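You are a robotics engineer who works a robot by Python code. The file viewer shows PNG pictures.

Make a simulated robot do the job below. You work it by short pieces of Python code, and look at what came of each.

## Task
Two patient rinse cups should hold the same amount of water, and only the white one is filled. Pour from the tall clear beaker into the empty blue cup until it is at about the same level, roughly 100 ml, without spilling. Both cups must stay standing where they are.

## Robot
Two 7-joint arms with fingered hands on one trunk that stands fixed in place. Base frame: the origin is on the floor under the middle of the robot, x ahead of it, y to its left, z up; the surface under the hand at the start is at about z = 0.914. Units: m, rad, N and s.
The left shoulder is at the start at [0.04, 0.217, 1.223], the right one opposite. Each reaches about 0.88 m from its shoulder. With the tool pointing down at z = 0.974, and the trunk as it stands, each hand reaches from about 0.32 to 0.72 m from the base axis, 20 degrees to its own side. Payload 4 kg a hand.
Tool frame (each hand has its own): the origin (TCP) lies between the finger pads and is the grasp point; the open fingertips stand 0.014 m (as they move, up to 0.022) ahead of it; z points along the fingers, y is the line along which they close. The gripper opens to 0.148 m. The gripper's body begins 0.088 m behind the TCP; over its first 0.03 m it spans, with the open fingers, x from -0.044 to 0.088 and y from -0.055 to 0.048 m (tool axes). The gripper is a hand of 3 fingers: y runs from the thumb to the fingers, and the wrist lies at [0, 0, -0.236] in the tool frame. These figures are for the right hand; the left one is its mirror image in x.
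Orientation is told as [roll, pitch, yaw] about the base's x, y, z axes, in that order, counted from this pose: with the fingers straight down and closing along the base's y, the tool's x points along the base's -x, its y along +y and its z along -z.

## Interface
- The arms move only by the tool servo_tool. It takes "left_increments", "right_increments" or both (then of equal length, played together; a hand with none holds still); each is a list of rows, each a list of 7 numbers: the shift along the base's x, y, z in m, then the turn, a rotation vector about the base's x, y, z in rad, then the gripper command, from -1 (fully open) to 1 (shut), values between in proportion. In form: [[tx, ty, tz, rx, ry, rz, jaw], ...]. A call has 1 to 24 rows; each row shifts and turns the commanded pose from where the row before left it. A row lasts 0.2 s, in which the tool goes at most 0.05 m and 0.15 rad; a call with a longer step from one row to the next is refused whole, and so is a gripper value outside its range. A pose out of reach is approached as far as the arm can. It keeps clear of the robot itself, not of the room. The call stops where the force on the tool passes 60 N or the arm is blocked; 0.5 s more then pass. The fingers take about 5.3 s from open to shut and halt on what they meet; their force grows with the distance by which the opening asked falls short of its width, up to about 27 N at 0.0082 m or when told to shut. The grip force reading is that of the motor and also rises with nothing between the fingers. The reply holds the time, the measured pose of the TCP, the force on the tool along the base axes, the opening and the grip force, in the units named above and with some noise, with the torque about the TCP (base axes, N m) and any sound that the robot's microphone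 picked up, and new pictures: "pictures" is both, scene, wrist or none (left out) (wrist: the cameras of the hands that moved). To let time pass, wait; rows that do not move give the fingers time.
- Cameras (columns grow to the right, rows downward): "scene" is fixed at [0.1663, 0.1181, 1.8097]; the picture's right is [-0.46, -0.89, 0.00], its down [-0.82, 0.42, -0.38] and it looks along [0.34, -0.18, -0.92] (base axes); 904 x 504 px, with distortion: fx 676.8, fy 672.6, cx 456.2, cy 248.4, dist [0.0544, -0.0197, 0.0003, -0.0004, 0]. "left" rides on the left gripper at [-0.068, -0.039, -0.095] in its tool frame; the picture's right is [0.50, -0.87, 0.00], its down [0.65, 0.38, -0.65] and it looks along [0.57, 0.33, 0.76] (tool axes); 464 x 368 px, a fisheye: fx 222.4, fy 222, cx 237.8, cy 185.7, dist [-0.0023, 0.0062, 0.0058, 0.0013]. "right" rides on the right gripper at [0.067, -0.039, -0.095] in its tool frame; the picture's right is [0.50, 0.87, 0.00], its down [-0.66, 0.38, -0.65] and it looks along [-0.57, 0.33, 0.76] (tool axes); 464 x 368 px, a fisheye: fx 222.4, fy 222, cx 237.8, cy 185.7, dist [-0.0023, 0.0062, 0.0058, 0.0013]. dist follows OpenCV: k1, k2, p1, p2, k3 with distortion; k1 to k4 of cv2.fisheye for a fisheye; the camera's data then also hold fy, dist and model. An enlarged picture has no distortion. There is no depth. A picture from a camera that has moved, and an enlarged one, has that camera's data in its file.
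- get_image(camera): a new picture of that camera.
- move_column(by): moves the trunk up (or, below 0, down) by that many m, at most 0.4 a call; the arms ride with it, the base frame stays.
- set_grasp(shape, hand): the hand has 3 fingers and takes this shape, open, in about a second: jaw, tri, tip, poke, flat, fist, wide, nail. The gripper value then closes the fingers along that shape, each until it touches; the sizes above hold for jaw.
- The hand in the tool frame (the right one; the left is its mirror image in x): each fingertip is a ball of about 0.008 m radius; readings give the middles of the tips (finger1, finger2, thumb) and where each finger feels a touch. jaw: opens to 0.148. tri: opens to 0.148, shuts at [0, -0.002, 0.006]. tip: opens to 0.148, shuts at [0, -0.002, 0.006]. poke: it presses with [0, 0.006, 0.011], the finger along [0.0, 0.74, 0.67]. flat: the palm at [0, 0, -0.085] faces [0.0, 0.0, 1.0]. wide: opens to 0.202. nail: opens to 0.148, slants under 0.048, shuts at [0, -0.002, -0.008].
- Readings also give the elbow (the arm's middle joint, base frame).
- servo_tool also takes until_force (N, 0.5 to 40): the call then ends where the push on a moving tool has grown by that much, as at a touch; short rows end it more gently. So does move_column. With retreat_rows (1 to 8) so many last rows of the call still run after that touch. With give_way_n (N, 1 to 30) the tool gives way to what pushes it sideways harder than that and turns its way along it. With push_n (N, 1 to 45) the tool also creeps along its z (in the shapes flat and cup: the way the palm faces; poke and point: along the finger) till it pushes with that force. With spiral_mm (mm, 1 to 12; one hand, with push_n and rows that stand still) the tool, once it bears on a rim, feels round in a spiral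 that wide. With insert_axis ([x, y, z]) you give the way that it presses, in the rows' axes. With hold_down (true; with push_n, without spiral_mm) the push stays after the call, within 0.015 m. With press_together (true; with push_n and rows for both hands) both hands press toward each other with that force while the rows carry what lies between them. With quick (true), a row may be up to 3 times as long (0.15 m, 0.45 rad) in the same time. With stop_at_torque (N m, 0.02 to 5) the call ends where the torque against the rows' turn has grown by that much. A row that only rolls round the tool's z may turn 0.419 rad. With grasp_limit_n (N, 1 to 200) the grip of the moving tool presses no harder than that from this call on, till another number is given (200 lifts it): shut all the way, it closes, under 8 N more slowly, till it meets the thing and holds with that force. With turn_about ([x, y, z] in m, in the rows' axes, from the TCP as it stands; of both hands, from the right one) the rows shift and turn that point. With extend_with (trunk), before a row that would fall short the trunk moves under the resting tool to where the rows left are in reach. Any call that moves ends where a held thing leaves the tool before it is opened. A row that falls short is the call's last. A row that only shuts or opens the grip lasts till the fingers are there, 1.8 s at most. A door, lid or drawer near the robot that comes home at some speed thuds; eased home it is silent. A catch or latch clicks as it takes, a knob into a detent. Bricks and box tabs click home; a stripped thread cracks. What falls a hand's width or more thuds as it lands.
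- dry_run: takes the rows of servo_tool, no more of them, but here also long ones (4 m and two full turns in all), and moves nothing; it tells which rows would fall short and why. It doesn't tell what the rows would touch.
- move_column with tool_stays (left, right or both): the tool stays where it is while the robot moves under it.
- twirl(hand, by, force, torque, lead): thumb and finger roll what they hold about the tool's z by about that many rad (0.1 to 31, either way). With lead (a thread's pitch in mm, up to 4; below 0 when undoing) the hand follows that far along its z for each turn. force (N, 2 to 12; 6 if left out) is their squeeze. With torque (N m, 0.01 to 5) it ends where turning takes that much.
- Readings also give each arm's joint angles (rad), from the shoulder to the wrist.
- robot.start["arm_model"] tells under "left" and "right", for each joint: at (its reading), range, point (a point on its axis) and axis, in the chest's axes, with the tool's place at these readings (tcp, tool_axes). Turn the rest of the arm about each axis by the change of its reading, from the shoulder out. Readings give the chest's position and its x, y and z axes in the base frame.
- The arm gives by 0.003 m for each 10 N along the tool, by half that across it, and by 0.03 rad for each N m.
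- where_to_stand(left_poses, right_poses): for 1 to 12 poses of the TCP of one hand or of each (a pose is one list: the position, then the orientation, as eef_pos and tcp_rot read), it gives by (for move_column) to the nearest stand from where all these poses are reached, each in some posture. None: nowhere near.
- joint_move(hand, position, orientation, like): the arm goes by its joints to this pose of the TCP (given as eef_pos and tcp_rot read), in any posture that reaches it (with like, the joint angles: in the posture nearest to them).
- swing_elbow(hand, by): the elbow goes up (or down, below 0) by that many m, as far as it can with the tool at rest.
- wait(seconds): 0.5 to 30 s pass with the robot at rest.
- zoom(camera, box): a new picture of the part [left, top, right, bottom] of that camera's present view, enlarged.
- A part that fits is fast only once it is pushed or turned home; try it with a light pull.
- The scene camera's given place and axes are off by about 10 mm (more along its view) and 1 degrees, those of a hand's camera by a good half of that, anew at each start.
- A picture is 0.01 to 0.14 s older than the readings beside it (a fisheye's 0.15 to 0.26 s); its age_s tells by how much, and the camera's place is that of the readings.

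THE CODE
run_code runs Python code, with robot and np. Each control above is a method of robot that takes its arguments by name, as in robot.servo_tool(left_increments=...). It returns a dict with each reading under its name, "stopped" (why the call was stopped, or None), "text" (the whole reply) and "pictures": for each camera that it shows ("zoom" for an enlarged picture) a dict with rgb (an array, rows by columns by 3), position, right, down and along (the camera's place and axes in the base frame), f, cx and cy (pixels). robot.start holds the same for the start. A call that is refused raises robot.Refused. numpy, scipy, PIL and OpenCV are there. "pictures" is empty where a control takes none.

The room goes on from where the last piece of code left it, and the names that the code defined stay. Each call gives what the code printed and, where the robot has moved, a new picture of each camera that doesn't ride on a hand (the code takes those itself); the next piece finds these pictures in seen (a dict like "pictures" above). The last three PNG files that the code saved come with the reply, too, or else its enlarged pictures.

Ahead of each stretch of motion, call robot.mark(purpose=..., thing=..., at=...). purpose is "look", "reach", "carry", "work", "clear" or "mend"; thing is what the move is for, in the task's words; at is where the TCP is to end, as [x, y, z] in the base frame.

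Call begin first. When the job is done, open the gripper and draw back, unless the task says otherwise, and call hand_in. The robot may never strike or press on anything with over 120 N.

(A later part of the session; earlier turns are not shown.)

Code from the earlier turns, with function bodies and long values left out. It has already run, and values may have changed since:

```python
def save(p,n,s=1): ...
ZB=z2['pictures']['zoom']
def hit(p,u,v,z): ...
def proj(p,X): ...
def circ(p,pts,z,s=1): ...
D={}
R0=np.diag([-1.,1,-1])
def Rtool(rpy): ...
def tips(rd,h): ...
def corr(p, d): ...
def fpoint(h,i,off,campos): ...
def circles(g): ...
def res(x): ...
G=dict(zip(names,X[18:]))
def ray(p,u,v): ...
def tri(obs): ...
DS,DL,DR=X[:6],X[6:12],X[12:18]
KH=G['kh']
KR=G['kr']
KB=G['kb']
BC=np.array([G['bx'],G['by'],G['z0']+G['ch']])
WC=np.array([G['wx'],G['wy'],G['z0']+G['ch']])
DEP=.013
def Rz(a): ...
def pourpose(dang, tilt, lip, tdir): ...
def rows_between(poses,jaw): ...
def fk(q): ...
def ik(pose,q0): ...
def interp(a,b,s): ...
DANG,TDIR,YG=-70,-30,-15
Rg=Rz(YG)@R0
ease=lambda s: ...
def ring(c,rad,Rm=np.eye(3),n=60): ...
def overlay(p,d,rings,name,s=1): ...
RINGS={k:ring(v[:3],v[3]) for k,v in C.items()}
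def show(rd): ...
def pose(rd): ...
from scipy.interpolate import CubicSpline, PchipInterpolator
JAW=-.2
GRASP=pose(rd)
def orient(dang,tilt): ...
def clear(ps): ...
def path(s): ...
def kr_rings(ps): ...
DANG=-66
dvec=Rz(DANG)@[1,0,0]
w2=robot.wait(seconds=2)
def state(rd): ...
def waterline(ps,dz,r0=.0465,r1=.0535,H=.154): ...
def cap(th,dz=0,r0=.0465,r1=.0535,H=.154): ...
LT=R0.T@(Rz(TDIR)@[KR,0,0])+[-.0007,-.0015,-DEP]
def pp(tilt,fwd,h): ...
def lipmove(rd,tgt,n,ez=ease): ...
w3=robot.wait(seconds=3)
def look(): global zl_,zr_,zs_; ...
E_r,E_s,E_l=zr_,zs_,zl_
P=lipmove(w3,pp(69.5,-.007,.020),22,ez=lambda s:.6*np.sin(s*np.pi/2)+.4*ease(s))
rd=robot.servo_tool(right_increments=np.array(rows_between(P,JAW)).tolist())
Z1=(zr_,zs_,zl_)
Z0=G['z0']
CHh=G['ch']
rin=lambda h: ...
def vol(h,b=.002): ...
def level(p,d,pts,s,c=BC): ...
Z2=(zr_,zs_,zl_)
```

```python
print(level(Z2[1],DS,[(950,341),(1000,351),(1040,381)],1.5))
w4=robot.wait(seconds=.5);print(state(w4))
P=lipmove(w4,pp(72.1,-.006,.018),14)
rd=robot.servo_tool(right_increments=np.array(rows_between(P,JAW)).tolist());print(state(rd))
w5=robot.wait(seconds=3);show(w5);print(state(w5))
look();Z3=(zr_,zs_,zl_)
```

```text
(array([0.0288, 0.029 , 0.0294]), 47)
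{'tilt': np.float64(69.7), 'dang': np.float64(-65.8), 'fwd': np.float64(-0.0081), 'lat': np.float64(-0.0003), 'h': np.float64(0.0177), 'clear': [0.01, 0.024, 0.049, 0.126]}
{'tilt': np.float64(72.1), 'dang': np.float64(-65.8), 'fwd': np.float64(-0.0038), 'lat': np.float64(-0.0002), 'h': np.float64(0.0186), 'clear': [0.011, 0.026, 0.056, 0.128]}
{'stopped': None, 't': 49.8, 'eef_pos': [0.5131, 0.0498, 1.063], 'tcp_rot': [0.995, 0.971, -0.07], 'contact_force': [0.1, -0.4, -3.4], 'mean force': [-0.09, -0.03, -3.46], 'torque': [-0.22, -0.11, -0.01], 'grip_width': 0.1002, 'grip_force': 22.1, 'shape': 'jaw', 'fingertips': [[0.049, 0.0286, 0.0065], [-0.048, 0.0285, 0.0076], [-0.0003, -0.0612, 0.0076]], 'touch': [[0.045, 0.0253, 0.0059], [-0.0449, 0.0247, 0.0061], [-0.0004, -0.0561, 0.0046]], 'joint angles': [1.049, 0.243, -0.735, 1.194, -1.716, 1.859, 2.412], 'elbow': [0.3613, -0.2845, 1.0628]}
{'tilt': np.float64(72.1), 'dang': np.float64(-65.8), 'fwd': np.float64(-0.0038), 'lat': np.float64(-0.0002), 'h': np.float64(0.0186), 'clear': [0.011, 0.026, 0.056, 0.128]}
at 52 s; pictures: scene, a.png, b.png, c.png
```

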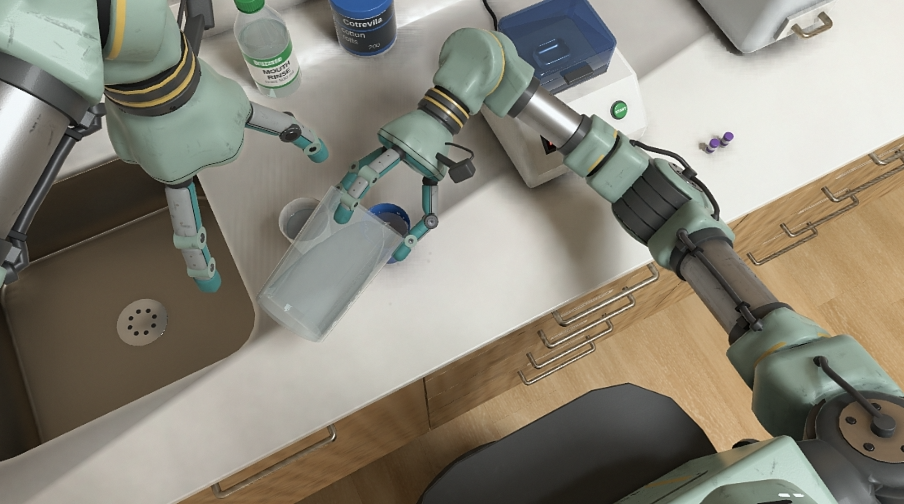

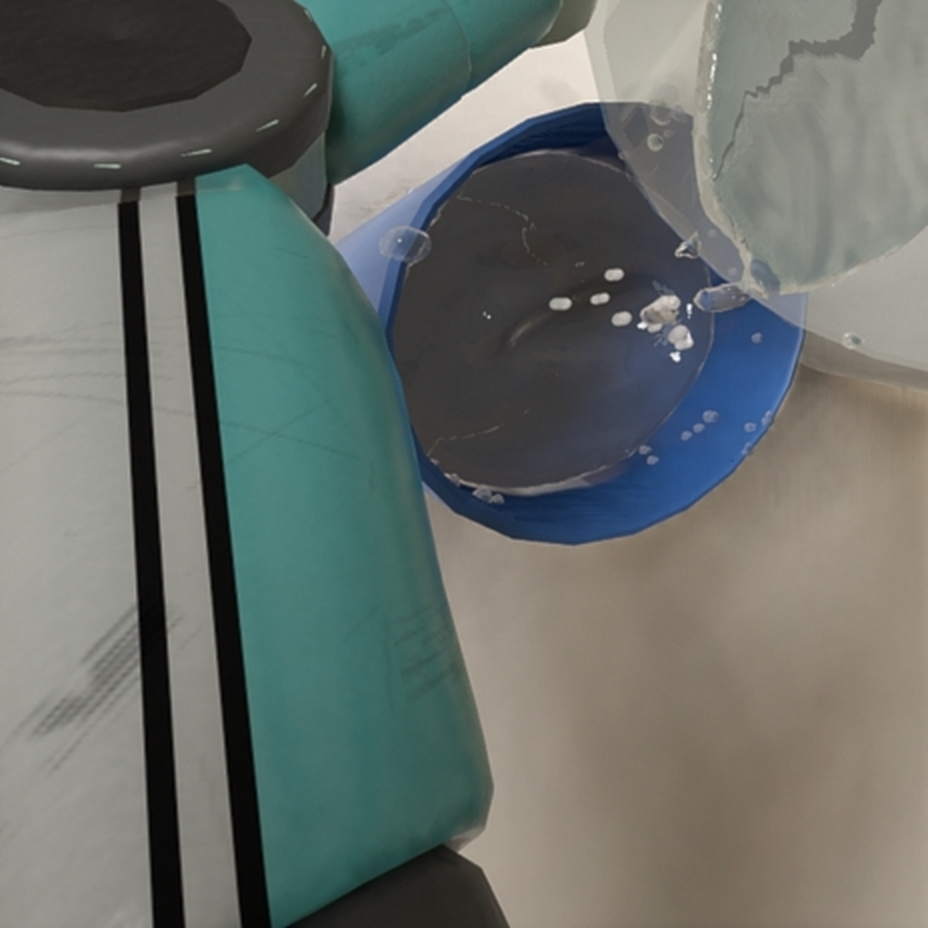

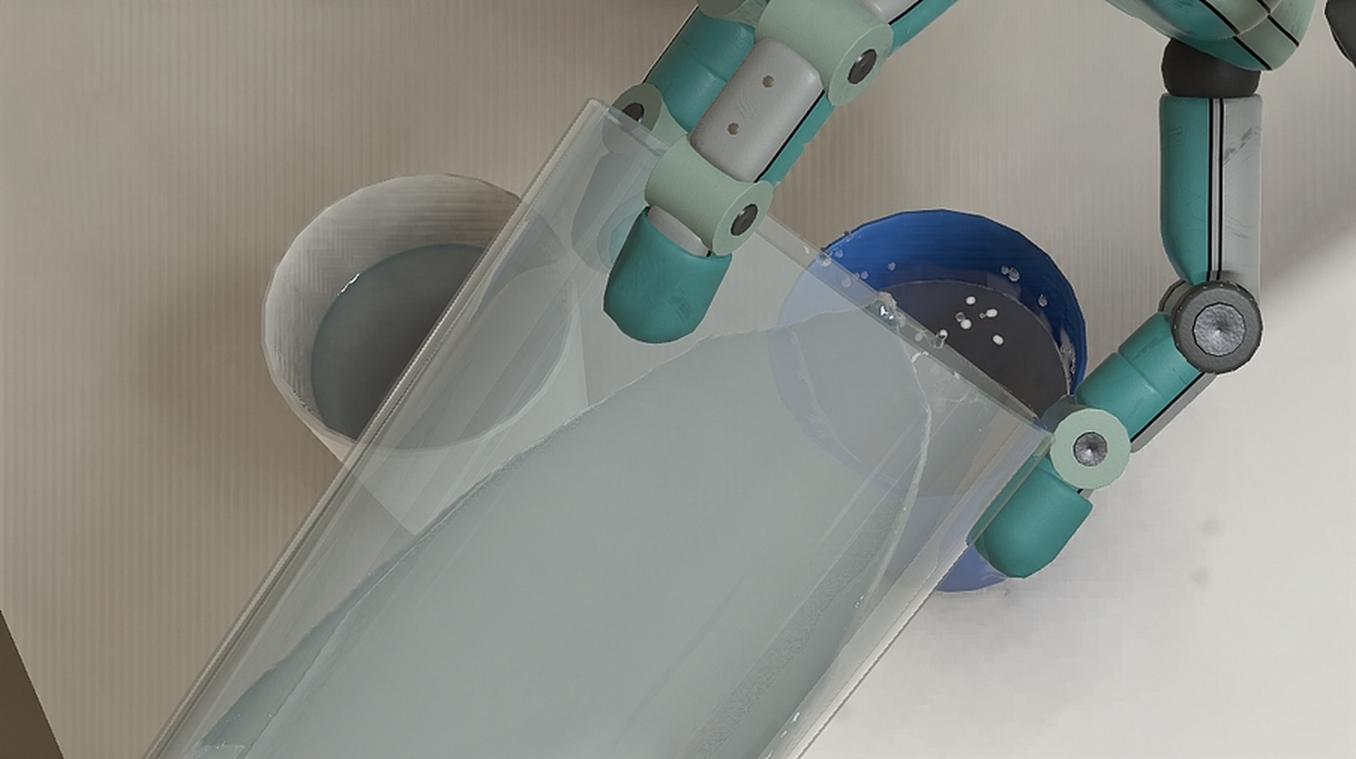

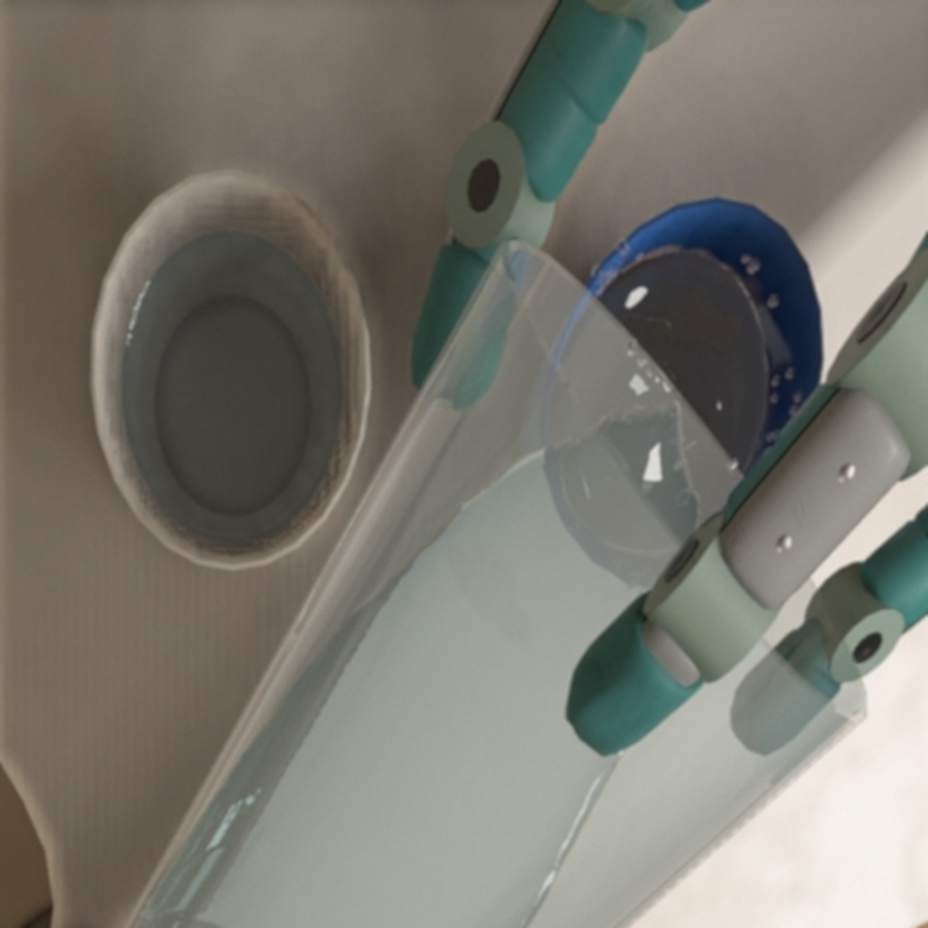

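```python
P=lipmove(w5,pp(62,-.005,.030),10)
robot.mark(purpose='work',thing='end the pour from the tall clear beaker',at=P[-1][0].tolist())
rd=robot.servo_tool(right_increments=np.array(rows_between(P,JAW)).tolist());print(state(rd));show(rd)
print(level(Z3[1],DS,[(945,280),(990,289),(1030,315)],1.5))
look();Z4=(zr_,zs_,zl_)
hw=.0545
overlay(zs_,DS,[ring([*c[:2],Z0+hw],rin(hw),n=40) for c in (BC,WC)],'b.png',1.5)
```

```text
{'tilt': np.float64(62.05), 'dang': np.float64(-65.8), 'fwd': np.float64(-0.0069), 'lat': np.float64(-0.0003), 'h': np.float64(0.0305), 'clear': [0.017, 0.026, 0.042, 0.111]}
{'stopped': None, 't': 55.5, 'eef_pos': [0.5084, 0.0601, 1.0689], 'tcp_rot': [0.752, 0.874, -0.264], 'contact_force': [0.4, -1.0, -3.1], 'torque': [-0.23, -0.11, 0.0], 'grip_width': 0.1002, 'grip_force': 22.0, 'shape': 'jaw', 'fingertips': [[0.049, 0.0286, 0.0065], [-0.048, 0.0285, 0.0076], [-0.0003, -0.0612, 0.0076]], 'touch': [[0.0456, 0.0253, 0.0058], [-0.0435, 0.0253, 0.0055], [-0.0004, -0.0546, 0.0048]], 'joint angles': [1.131, 0.243, -0.806, 1.269, -1.808, 1.852, 2.531], 'elbow': [0.372, -0.2828, 1.0893], "right joints allow a turn about the tool's z of": [0.524, -5.411]}
(array([0.0544, 0.054 , 0.053 ]), 101)
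at 57 s; pictures: scene, a.png, c.png, b.png
```

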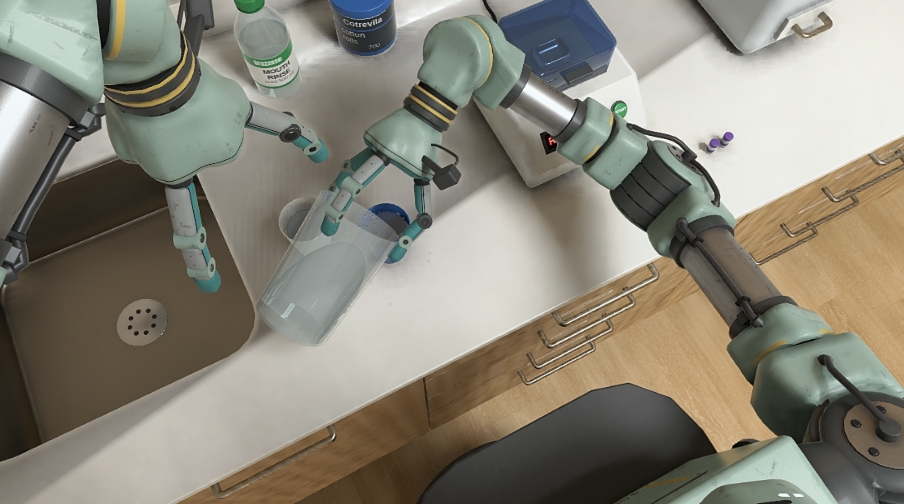

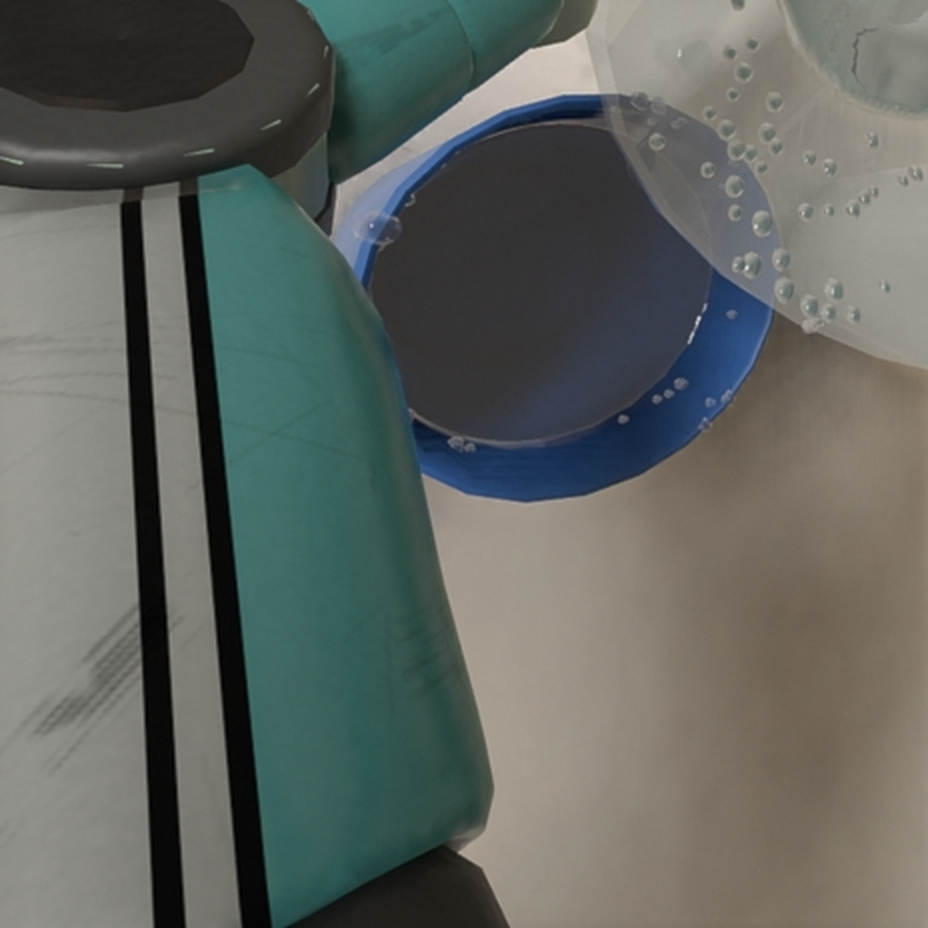

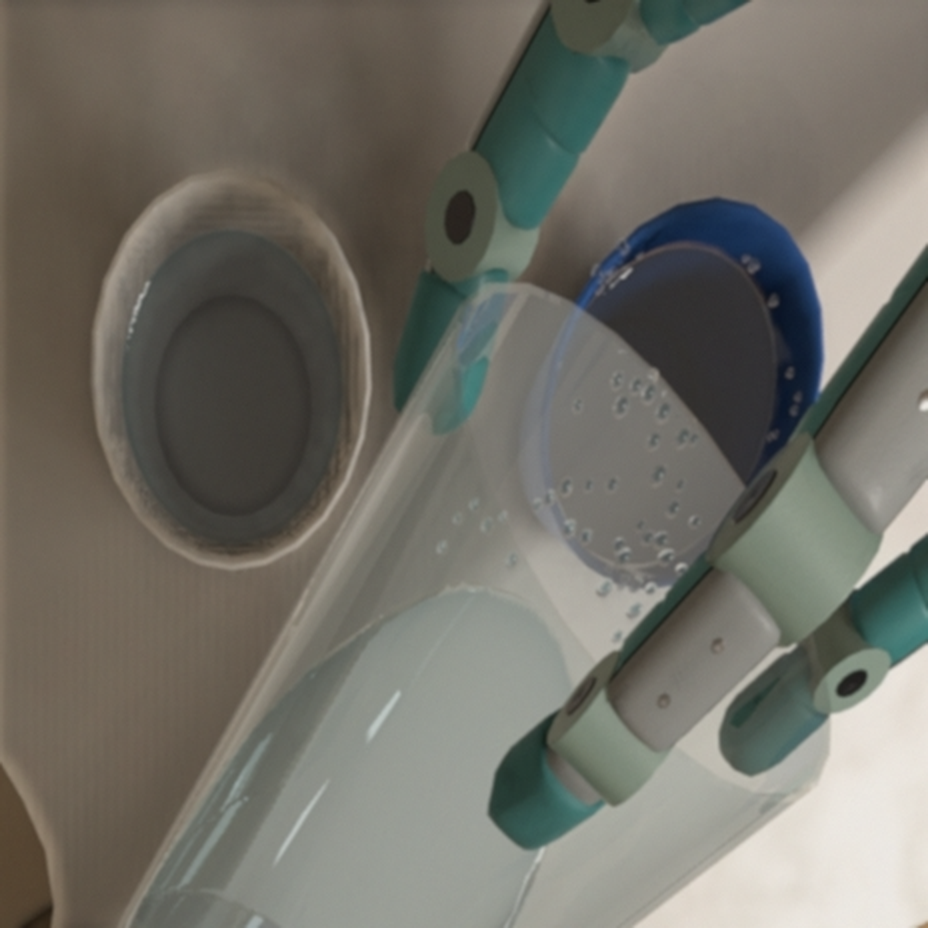

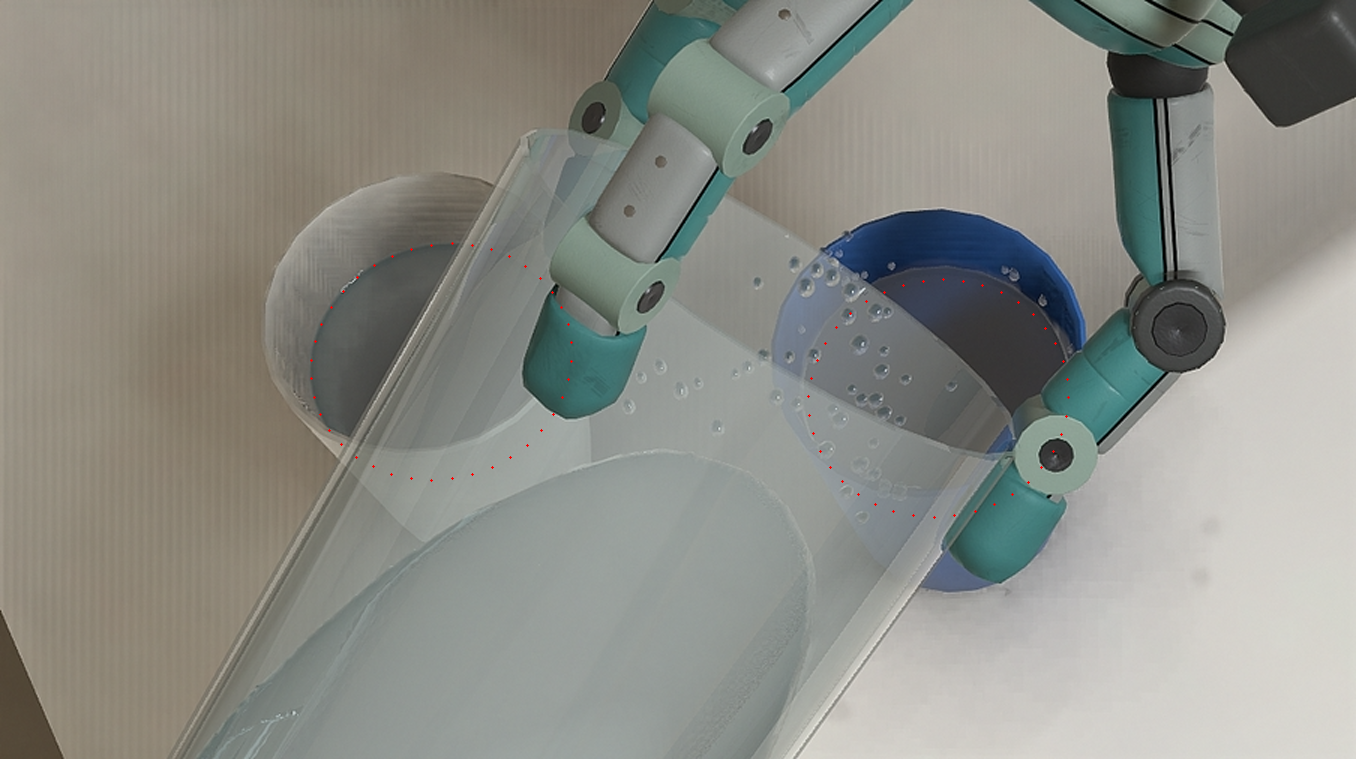

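```python
print(level(Z4[1],DS,[(940,267),(985,274),(1030,302)],1.5))
c=pose(rd);st=state(rd)
home=GRASP[0].copy()
W=np.array([[*c[0],st['dang'],st['tilt']],[.500,.066,1.100,-65.5,49],[.463,.02,1.14,-61,33],[.418,-.055,1.145,-51,12],[home[0]+.002,home[1]+.005,1.108,-45.3,1],[*home[:2],home[2]+.010,-45,0]])
sp=PchipInterpolator([0,.17,.40,.66,.87,1],W)
P=[c]+[path(.5*s+.5*ease(s)) for s in np.linspace(0,1,25)[1:]]
CL=np.array([clear(p) for p in P]);print(CL.min(0),CL[:8,0])
rows=np.array(rows_between(P,JAW));print(np.abs(rows).max(0))
assert CL[:,0].min()>.014 and CL[:,1].min()>.02 and CL[:,3].min()>.04
robot.mark(purpose='carry',thing='tall clear beaker',at=home.tolist())
rd=robot.servo_tool(right_increments=rows.tolist());show(rd)
if rd['stopped'] is None:
    c=pose(rd);P=[interp(c,(home+[0,0,-.002],Rg),s) for s in (0,.35,.6,.75,.85,.93,1)]
    rd=robot.servo_tool(right_increments=np.array(rows_between(P,JAW)).tolist(),until_force=3);show(rd);print(rd['text'][:200])
r5=robot.get_image(camera='right')['pictures']['right']
overlay(r5,DR,[RINGS[k] for k in('kr','kb','br','wr')],'a.png',3)
```

```text
(array([0.0596, 0.0596, 0.0586]), 114)
[0.017 0.026 0.01  0.048] [0.017 0.021 0.026 0.03  0.035 0.04  0.043 0.046]
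[0.00989766 0.01612701 0.01021588 0.06629967 0.04358385 0.03905324
 0.2       ]
{'stopped': None, 't': 63.0, 'eef_pos': [0.3964, -0.1077, 1.0719], 'tcp_rot': [0.003, -0.005, -0.259], 'contact_force': [0.0, -0.2, -4.0], 'torque': [0.01, 0.0, 0.03], 'grip_width': 0.1005, 'grip_force': 21.9, 'shape': 'jaw', 'fingertips': [[0.0491, 0.0288, 0.006], [-0.048, 0.0285, 0.0076], [0.0003, -0.0599, 0.0068]], 'touch': [[0.0459, 0.026, 0.0063], [-0.0436, 0.0253, 0.0054], [0.0007, -0.0554, 0.0034]], 'joint angles': [1.621, 0.541, -1.325, 2.112, -2.194, 2.227, 2.627], 'elbow': [0.3645, -0.3811, 1.247], "right joints allow a turn about the tool's z of": [0.698, -5.76]}
{'stopped': "stopped in row 6 (right hand): the force on the tool changed by as much as was asked; the commanded pose now lies on the row's line, as far along as the tool got", 't': 64.9, 'eef_pos': [0.3983, -0.1071, 1.0618], 'tcp_rot': [0.001, -0.003, -0.259], 'contact_force': [0.0, 0.2, -1.8], 'torque': [-0.02, 0.0, -0.02], 'grip_width': 0.1003, 'grip_force': 21.9, 'shape': 'jaw', 'fingertips': [[0.0491, 0.0288, 0.006], [-0.048, 0.0285, 0.0076], [0.0003, -0.0599, 0.0068]], 'touch': [[0.0442, 0.0258, 0.006], [-0.0438, 0.0247, 0.0061], [0.0003, -0.0553, 0.0042]], 'joint angles': [1.599, 0.539, -1.335, 2.115, -2.211, 2.211, 2.635], 'elbow': [0.3681, -0.3809, 1.2393], "right joints allow a turn about the tool's z of": [0.873, -5.76]}
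t: 64.9
left_eef_pos: [0.4861, 0.16, 1.2895]
left_tcp_rot: [0.0, 0.002, 0.0]
left_contact_force: [-1.4, 0.2, 0.9]
left_torque: [-0.03, 0.01, -0.01]
left_grip_width: 0.148
left_grip_force: 0.1
left_sha
at 65 s; pictures: scene, a.png
```

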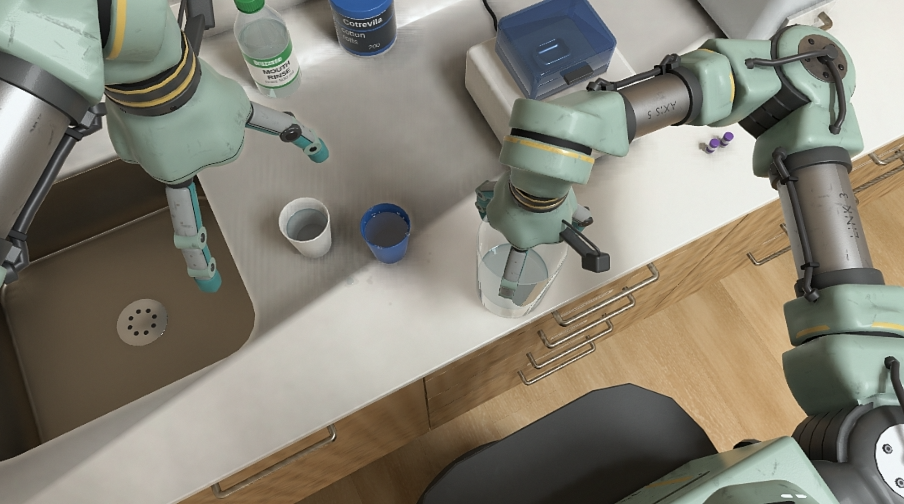

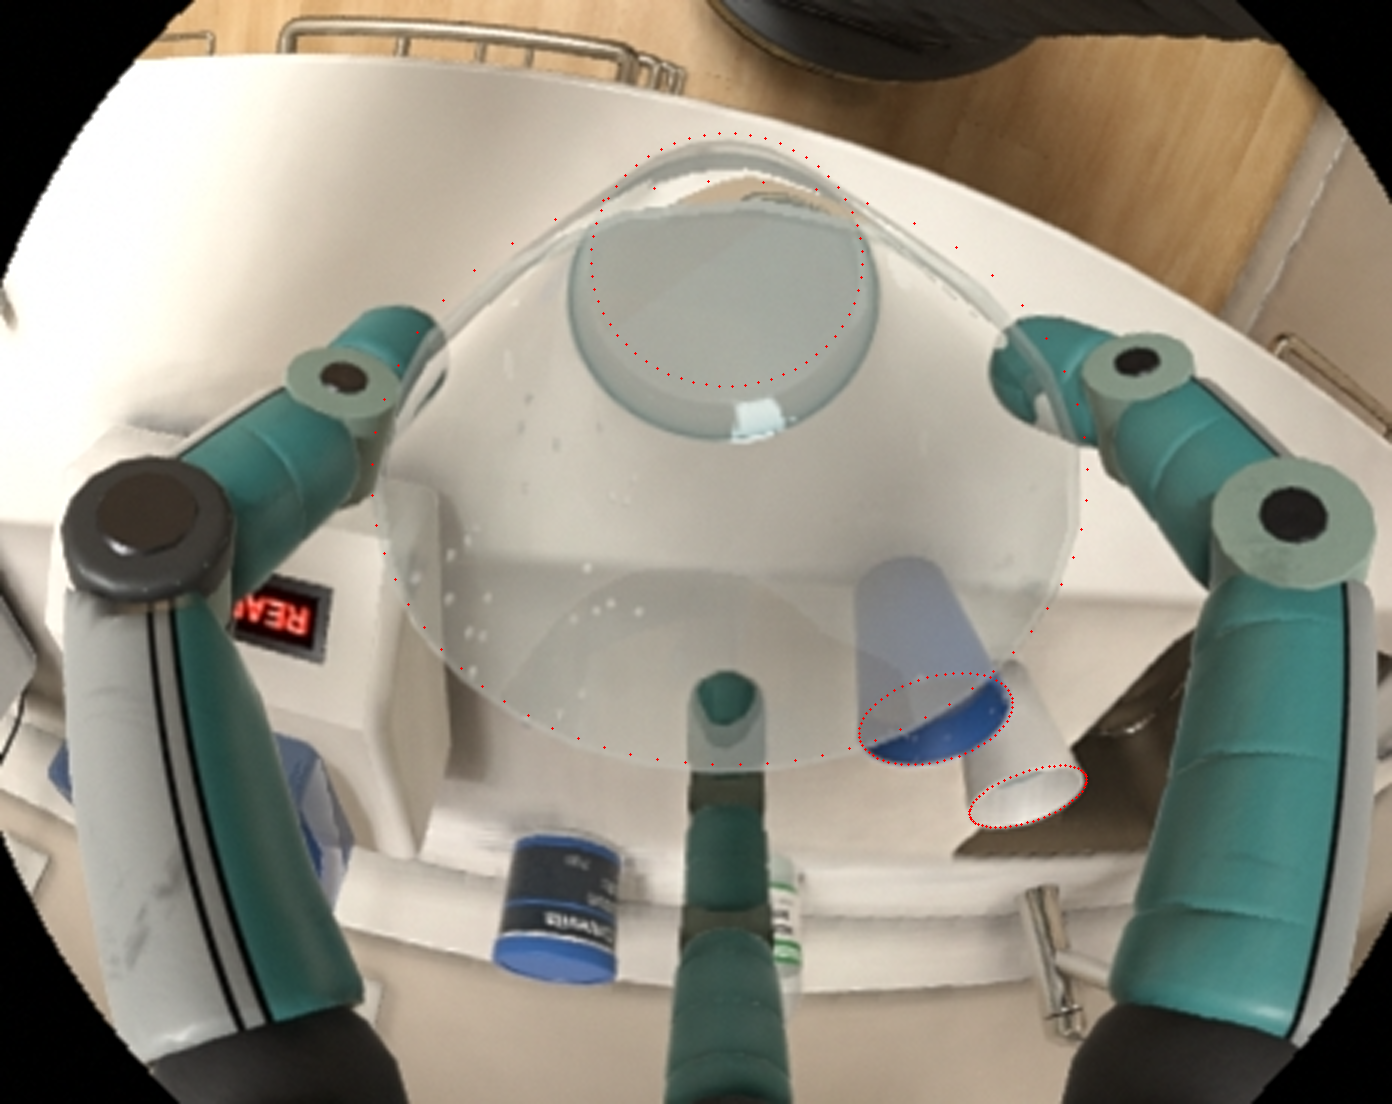

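```python
c=pose(rd);end=c[0]+[-.025,-.07,.15]
robot.mark(purpose='clear',thing='tall clear beaker',at=end.tolist())
rd=robot.servo_tool(right_increments=[[0,0,0,0,0,0,-1]]);show(rd)
if rd['right_grip_width']>.13:
    P=[]
    for s in np.linspace(0,1,10):
        a=ease(max(0,(s-.35)/.65));P.append((c[0]+[-.025*a,-.07*a,.15*ease(s)],c[1]))
    rd=robot.servo_tool(right_increments=np.array(rows_between(P,-1)).tolist());show(rd)
F1=robot.zoom(camera='scene',box=[265,170,425,290])['pictures']['zoom'];save(F1,'a.png',1.5)
F2=robot.zoom(camera='scene',box=[440,185,600,335])['pictures']['zoom'];save(F2,'b.png')
F3=robot.zoom(camera='left',box=[200,0,330,50])['pictures']['zoom'];save(F3,'c.png',2)
```

```text
{'stopped': None, 't': 66.4, 'eef_pos': [0.3974, -0.1057, 1.0609], 'tcp_rot': [0.003, -0.005, -0.259], 'contact_force': [0.2, -0.2, 0.1], 'mean force': [0.24, -0.1, -0.54], 'torque': [0.03, -0.02, -0.01], 'grip_width': 0.1478, 'grip_force': 0.0, 'shape': 'jaw', 'fingertips': [[0.0711, 0.041, 0.0056], [-0.0707, 0.0406, 0.0071], [0.0006, -0.0831, 0.0063]], 'joint angles': [1.597, 0.538, -1.335, 2.117, -2.213, 2.211, 2.641], 'elbow': [0.3683, -0.3765, 1.2403], "right joints allow a turn about the tool's z of": [0.873, -5.76]}
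{'stopped': None, 't': 68.8, 'eef_pos': [0.3719, -0.1767, 1.2118], 'tcp_rot': [-0.003, 0.005, -0.258], 'contact_force': [0.5, -0.7, -0.3], 'torque': [0.0, -0.02, 0.01], 'grip_width': 0.1478, 'grip_force': 0.1, 'shape': 'jaw', 'fingertips': [[0.0711, 0.041, 0.0056], [-0.0707, 0.0406, 0.0071], [0.0006, -0.0831, 0.0063]], 'joint angles': [1.963, 0.698, -1.283, 2.018, -1.977, 2.442, 2.344], 'elbow': [0.3155, -0.4299, 1.3445], "right joints allow a turn about the tool's z of": [0.873, -5.411]}
at 69 s; pictures: scene, a.png, b.png, c.png
```

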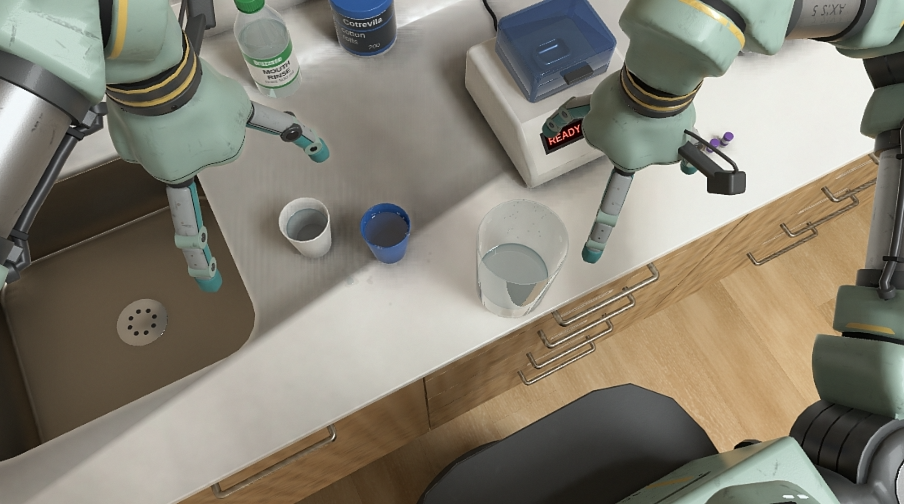

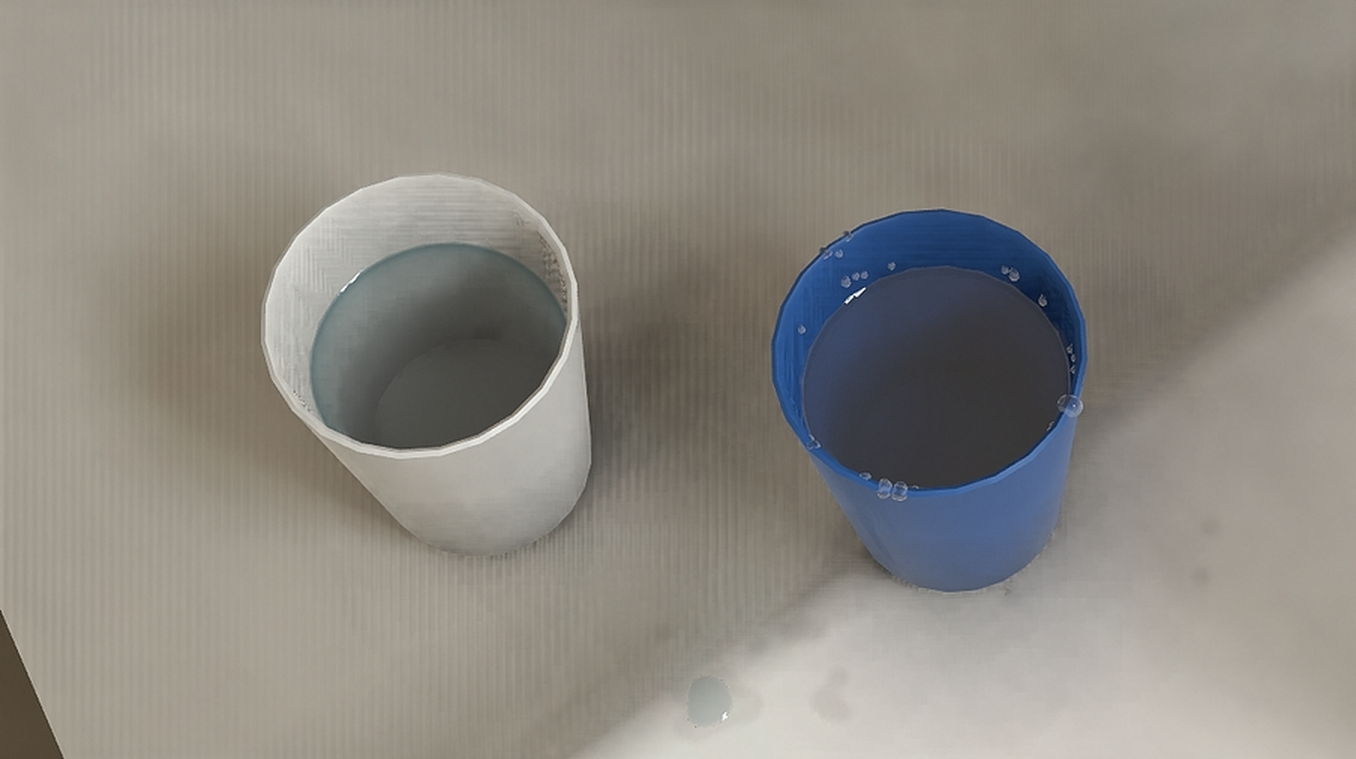

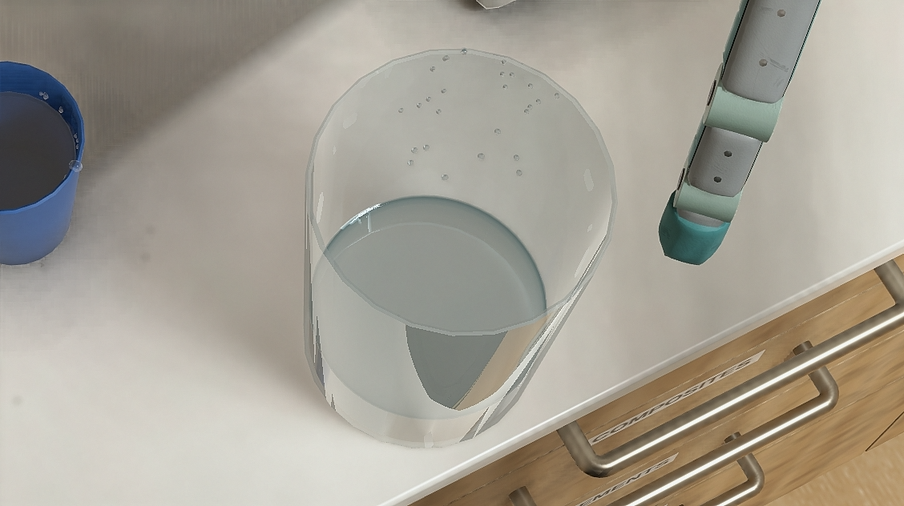

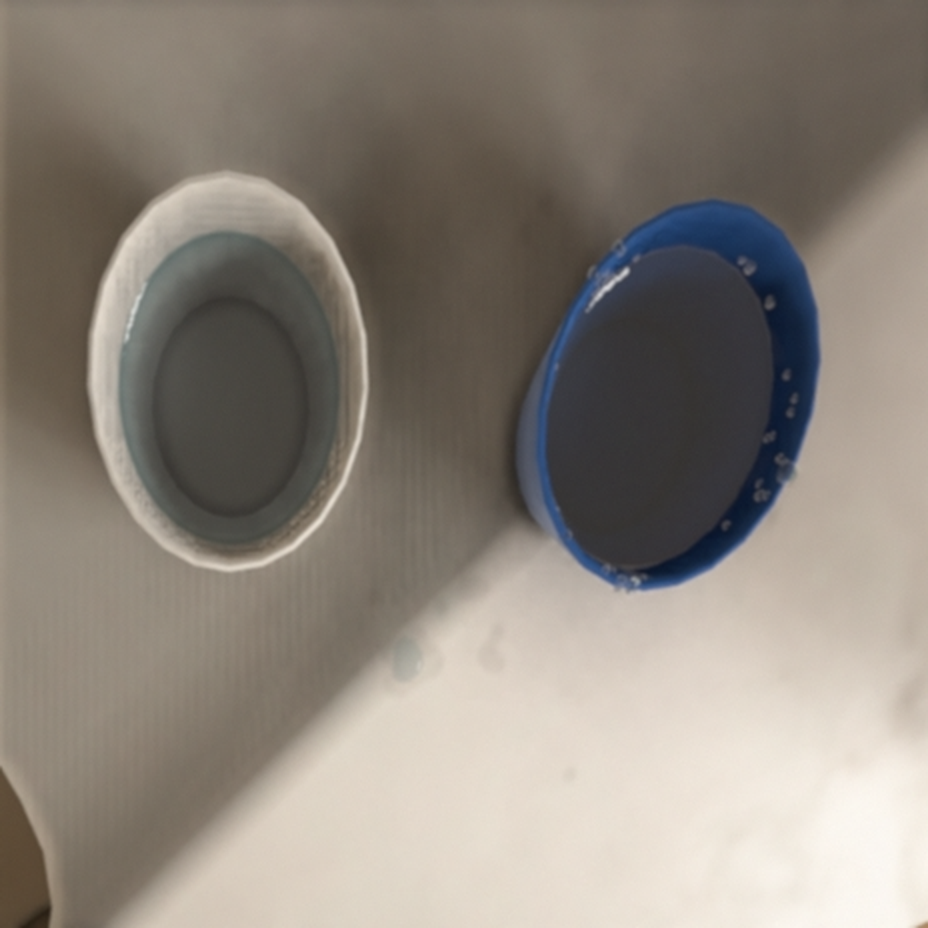

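```python
print('blue',level(F1,DS,[(880,280),(940,267),(985,274),(1030,302)],1.5),'white',level(F1,DS,[(390,255),(445,243),(500,252),(545,284)],1.5,WC))
def klevel(p,rim,pts):
    q=corr(p,DS);c=circ(q,rim,Z0+KH);o=[];hs=np.arange(0,.1,.0001)
    for u,v in pts:
        dd=ray(q,u,v);Pw=q['position']+np.outer((Z0+hs-q['position'][2])/dd[2],dd)
        o.append(hs[(np.hypot(*(Pw[:,:2]-c[:2]).T)<KB+(KR-KB)*hs/KH-.002).argmax()])
    return c,np.mean(o)
a=klevel(ZB,D['kr'][0][1],[(385,190),(430,182),(475,190),(515,213)])
b=klevel(F2,[(314,141),(333,106),(364,75),(402,56),(444,48),(489,52),(532,67),(572,95),(600,131),(615,174),(615,212),(502,333),(457,336),(412,327),(372,307)],[(385,202),(425,195),(470,204),(510,229)])
print(a,b,'poured ml',np.pi*.0482**2*(a[1]-b[1])*1e6)
save(robot.zoom(camera='scene',box=[260,190,500,360])['pictures']['zoom'],'a.png',1.5)
```

```text
blue (array([0.0596, 0.0596, 0.0596, 0.0586]), 114) white (array([0.0552, 0.0548, 0.0548, 0.0542]), 103)
(array([ 3.969e-01, -1.080e-01,  5.510e-02,  3.000e-04]), np.float64(0.054825)) (array([ 3.986e-01, -1.077e-01,  5.510e-02,  2.000e-04]), np.float64(0.039275000000000004)) poured ml 113.4943762919785
at 69 s; pictures: a.png
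```

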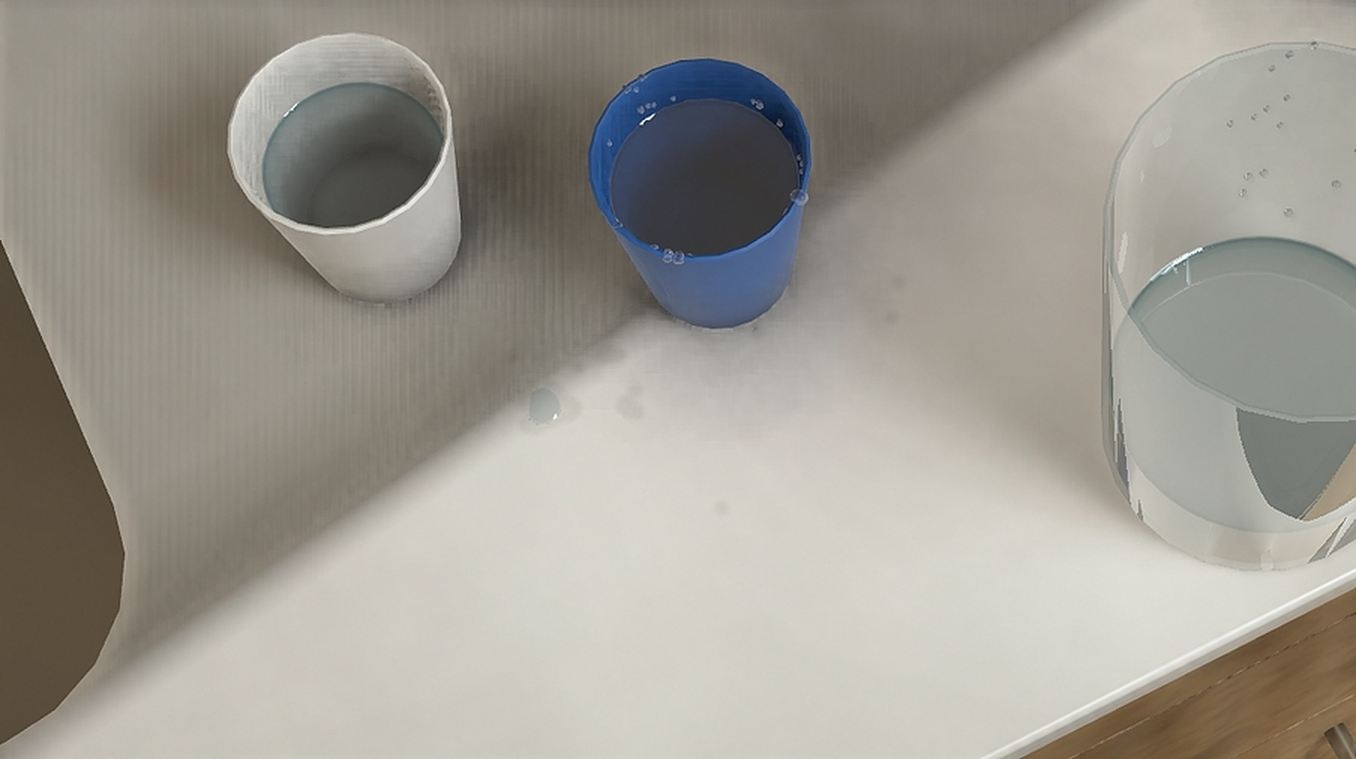

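Request:
hand_in()

```text
Handed in.
```

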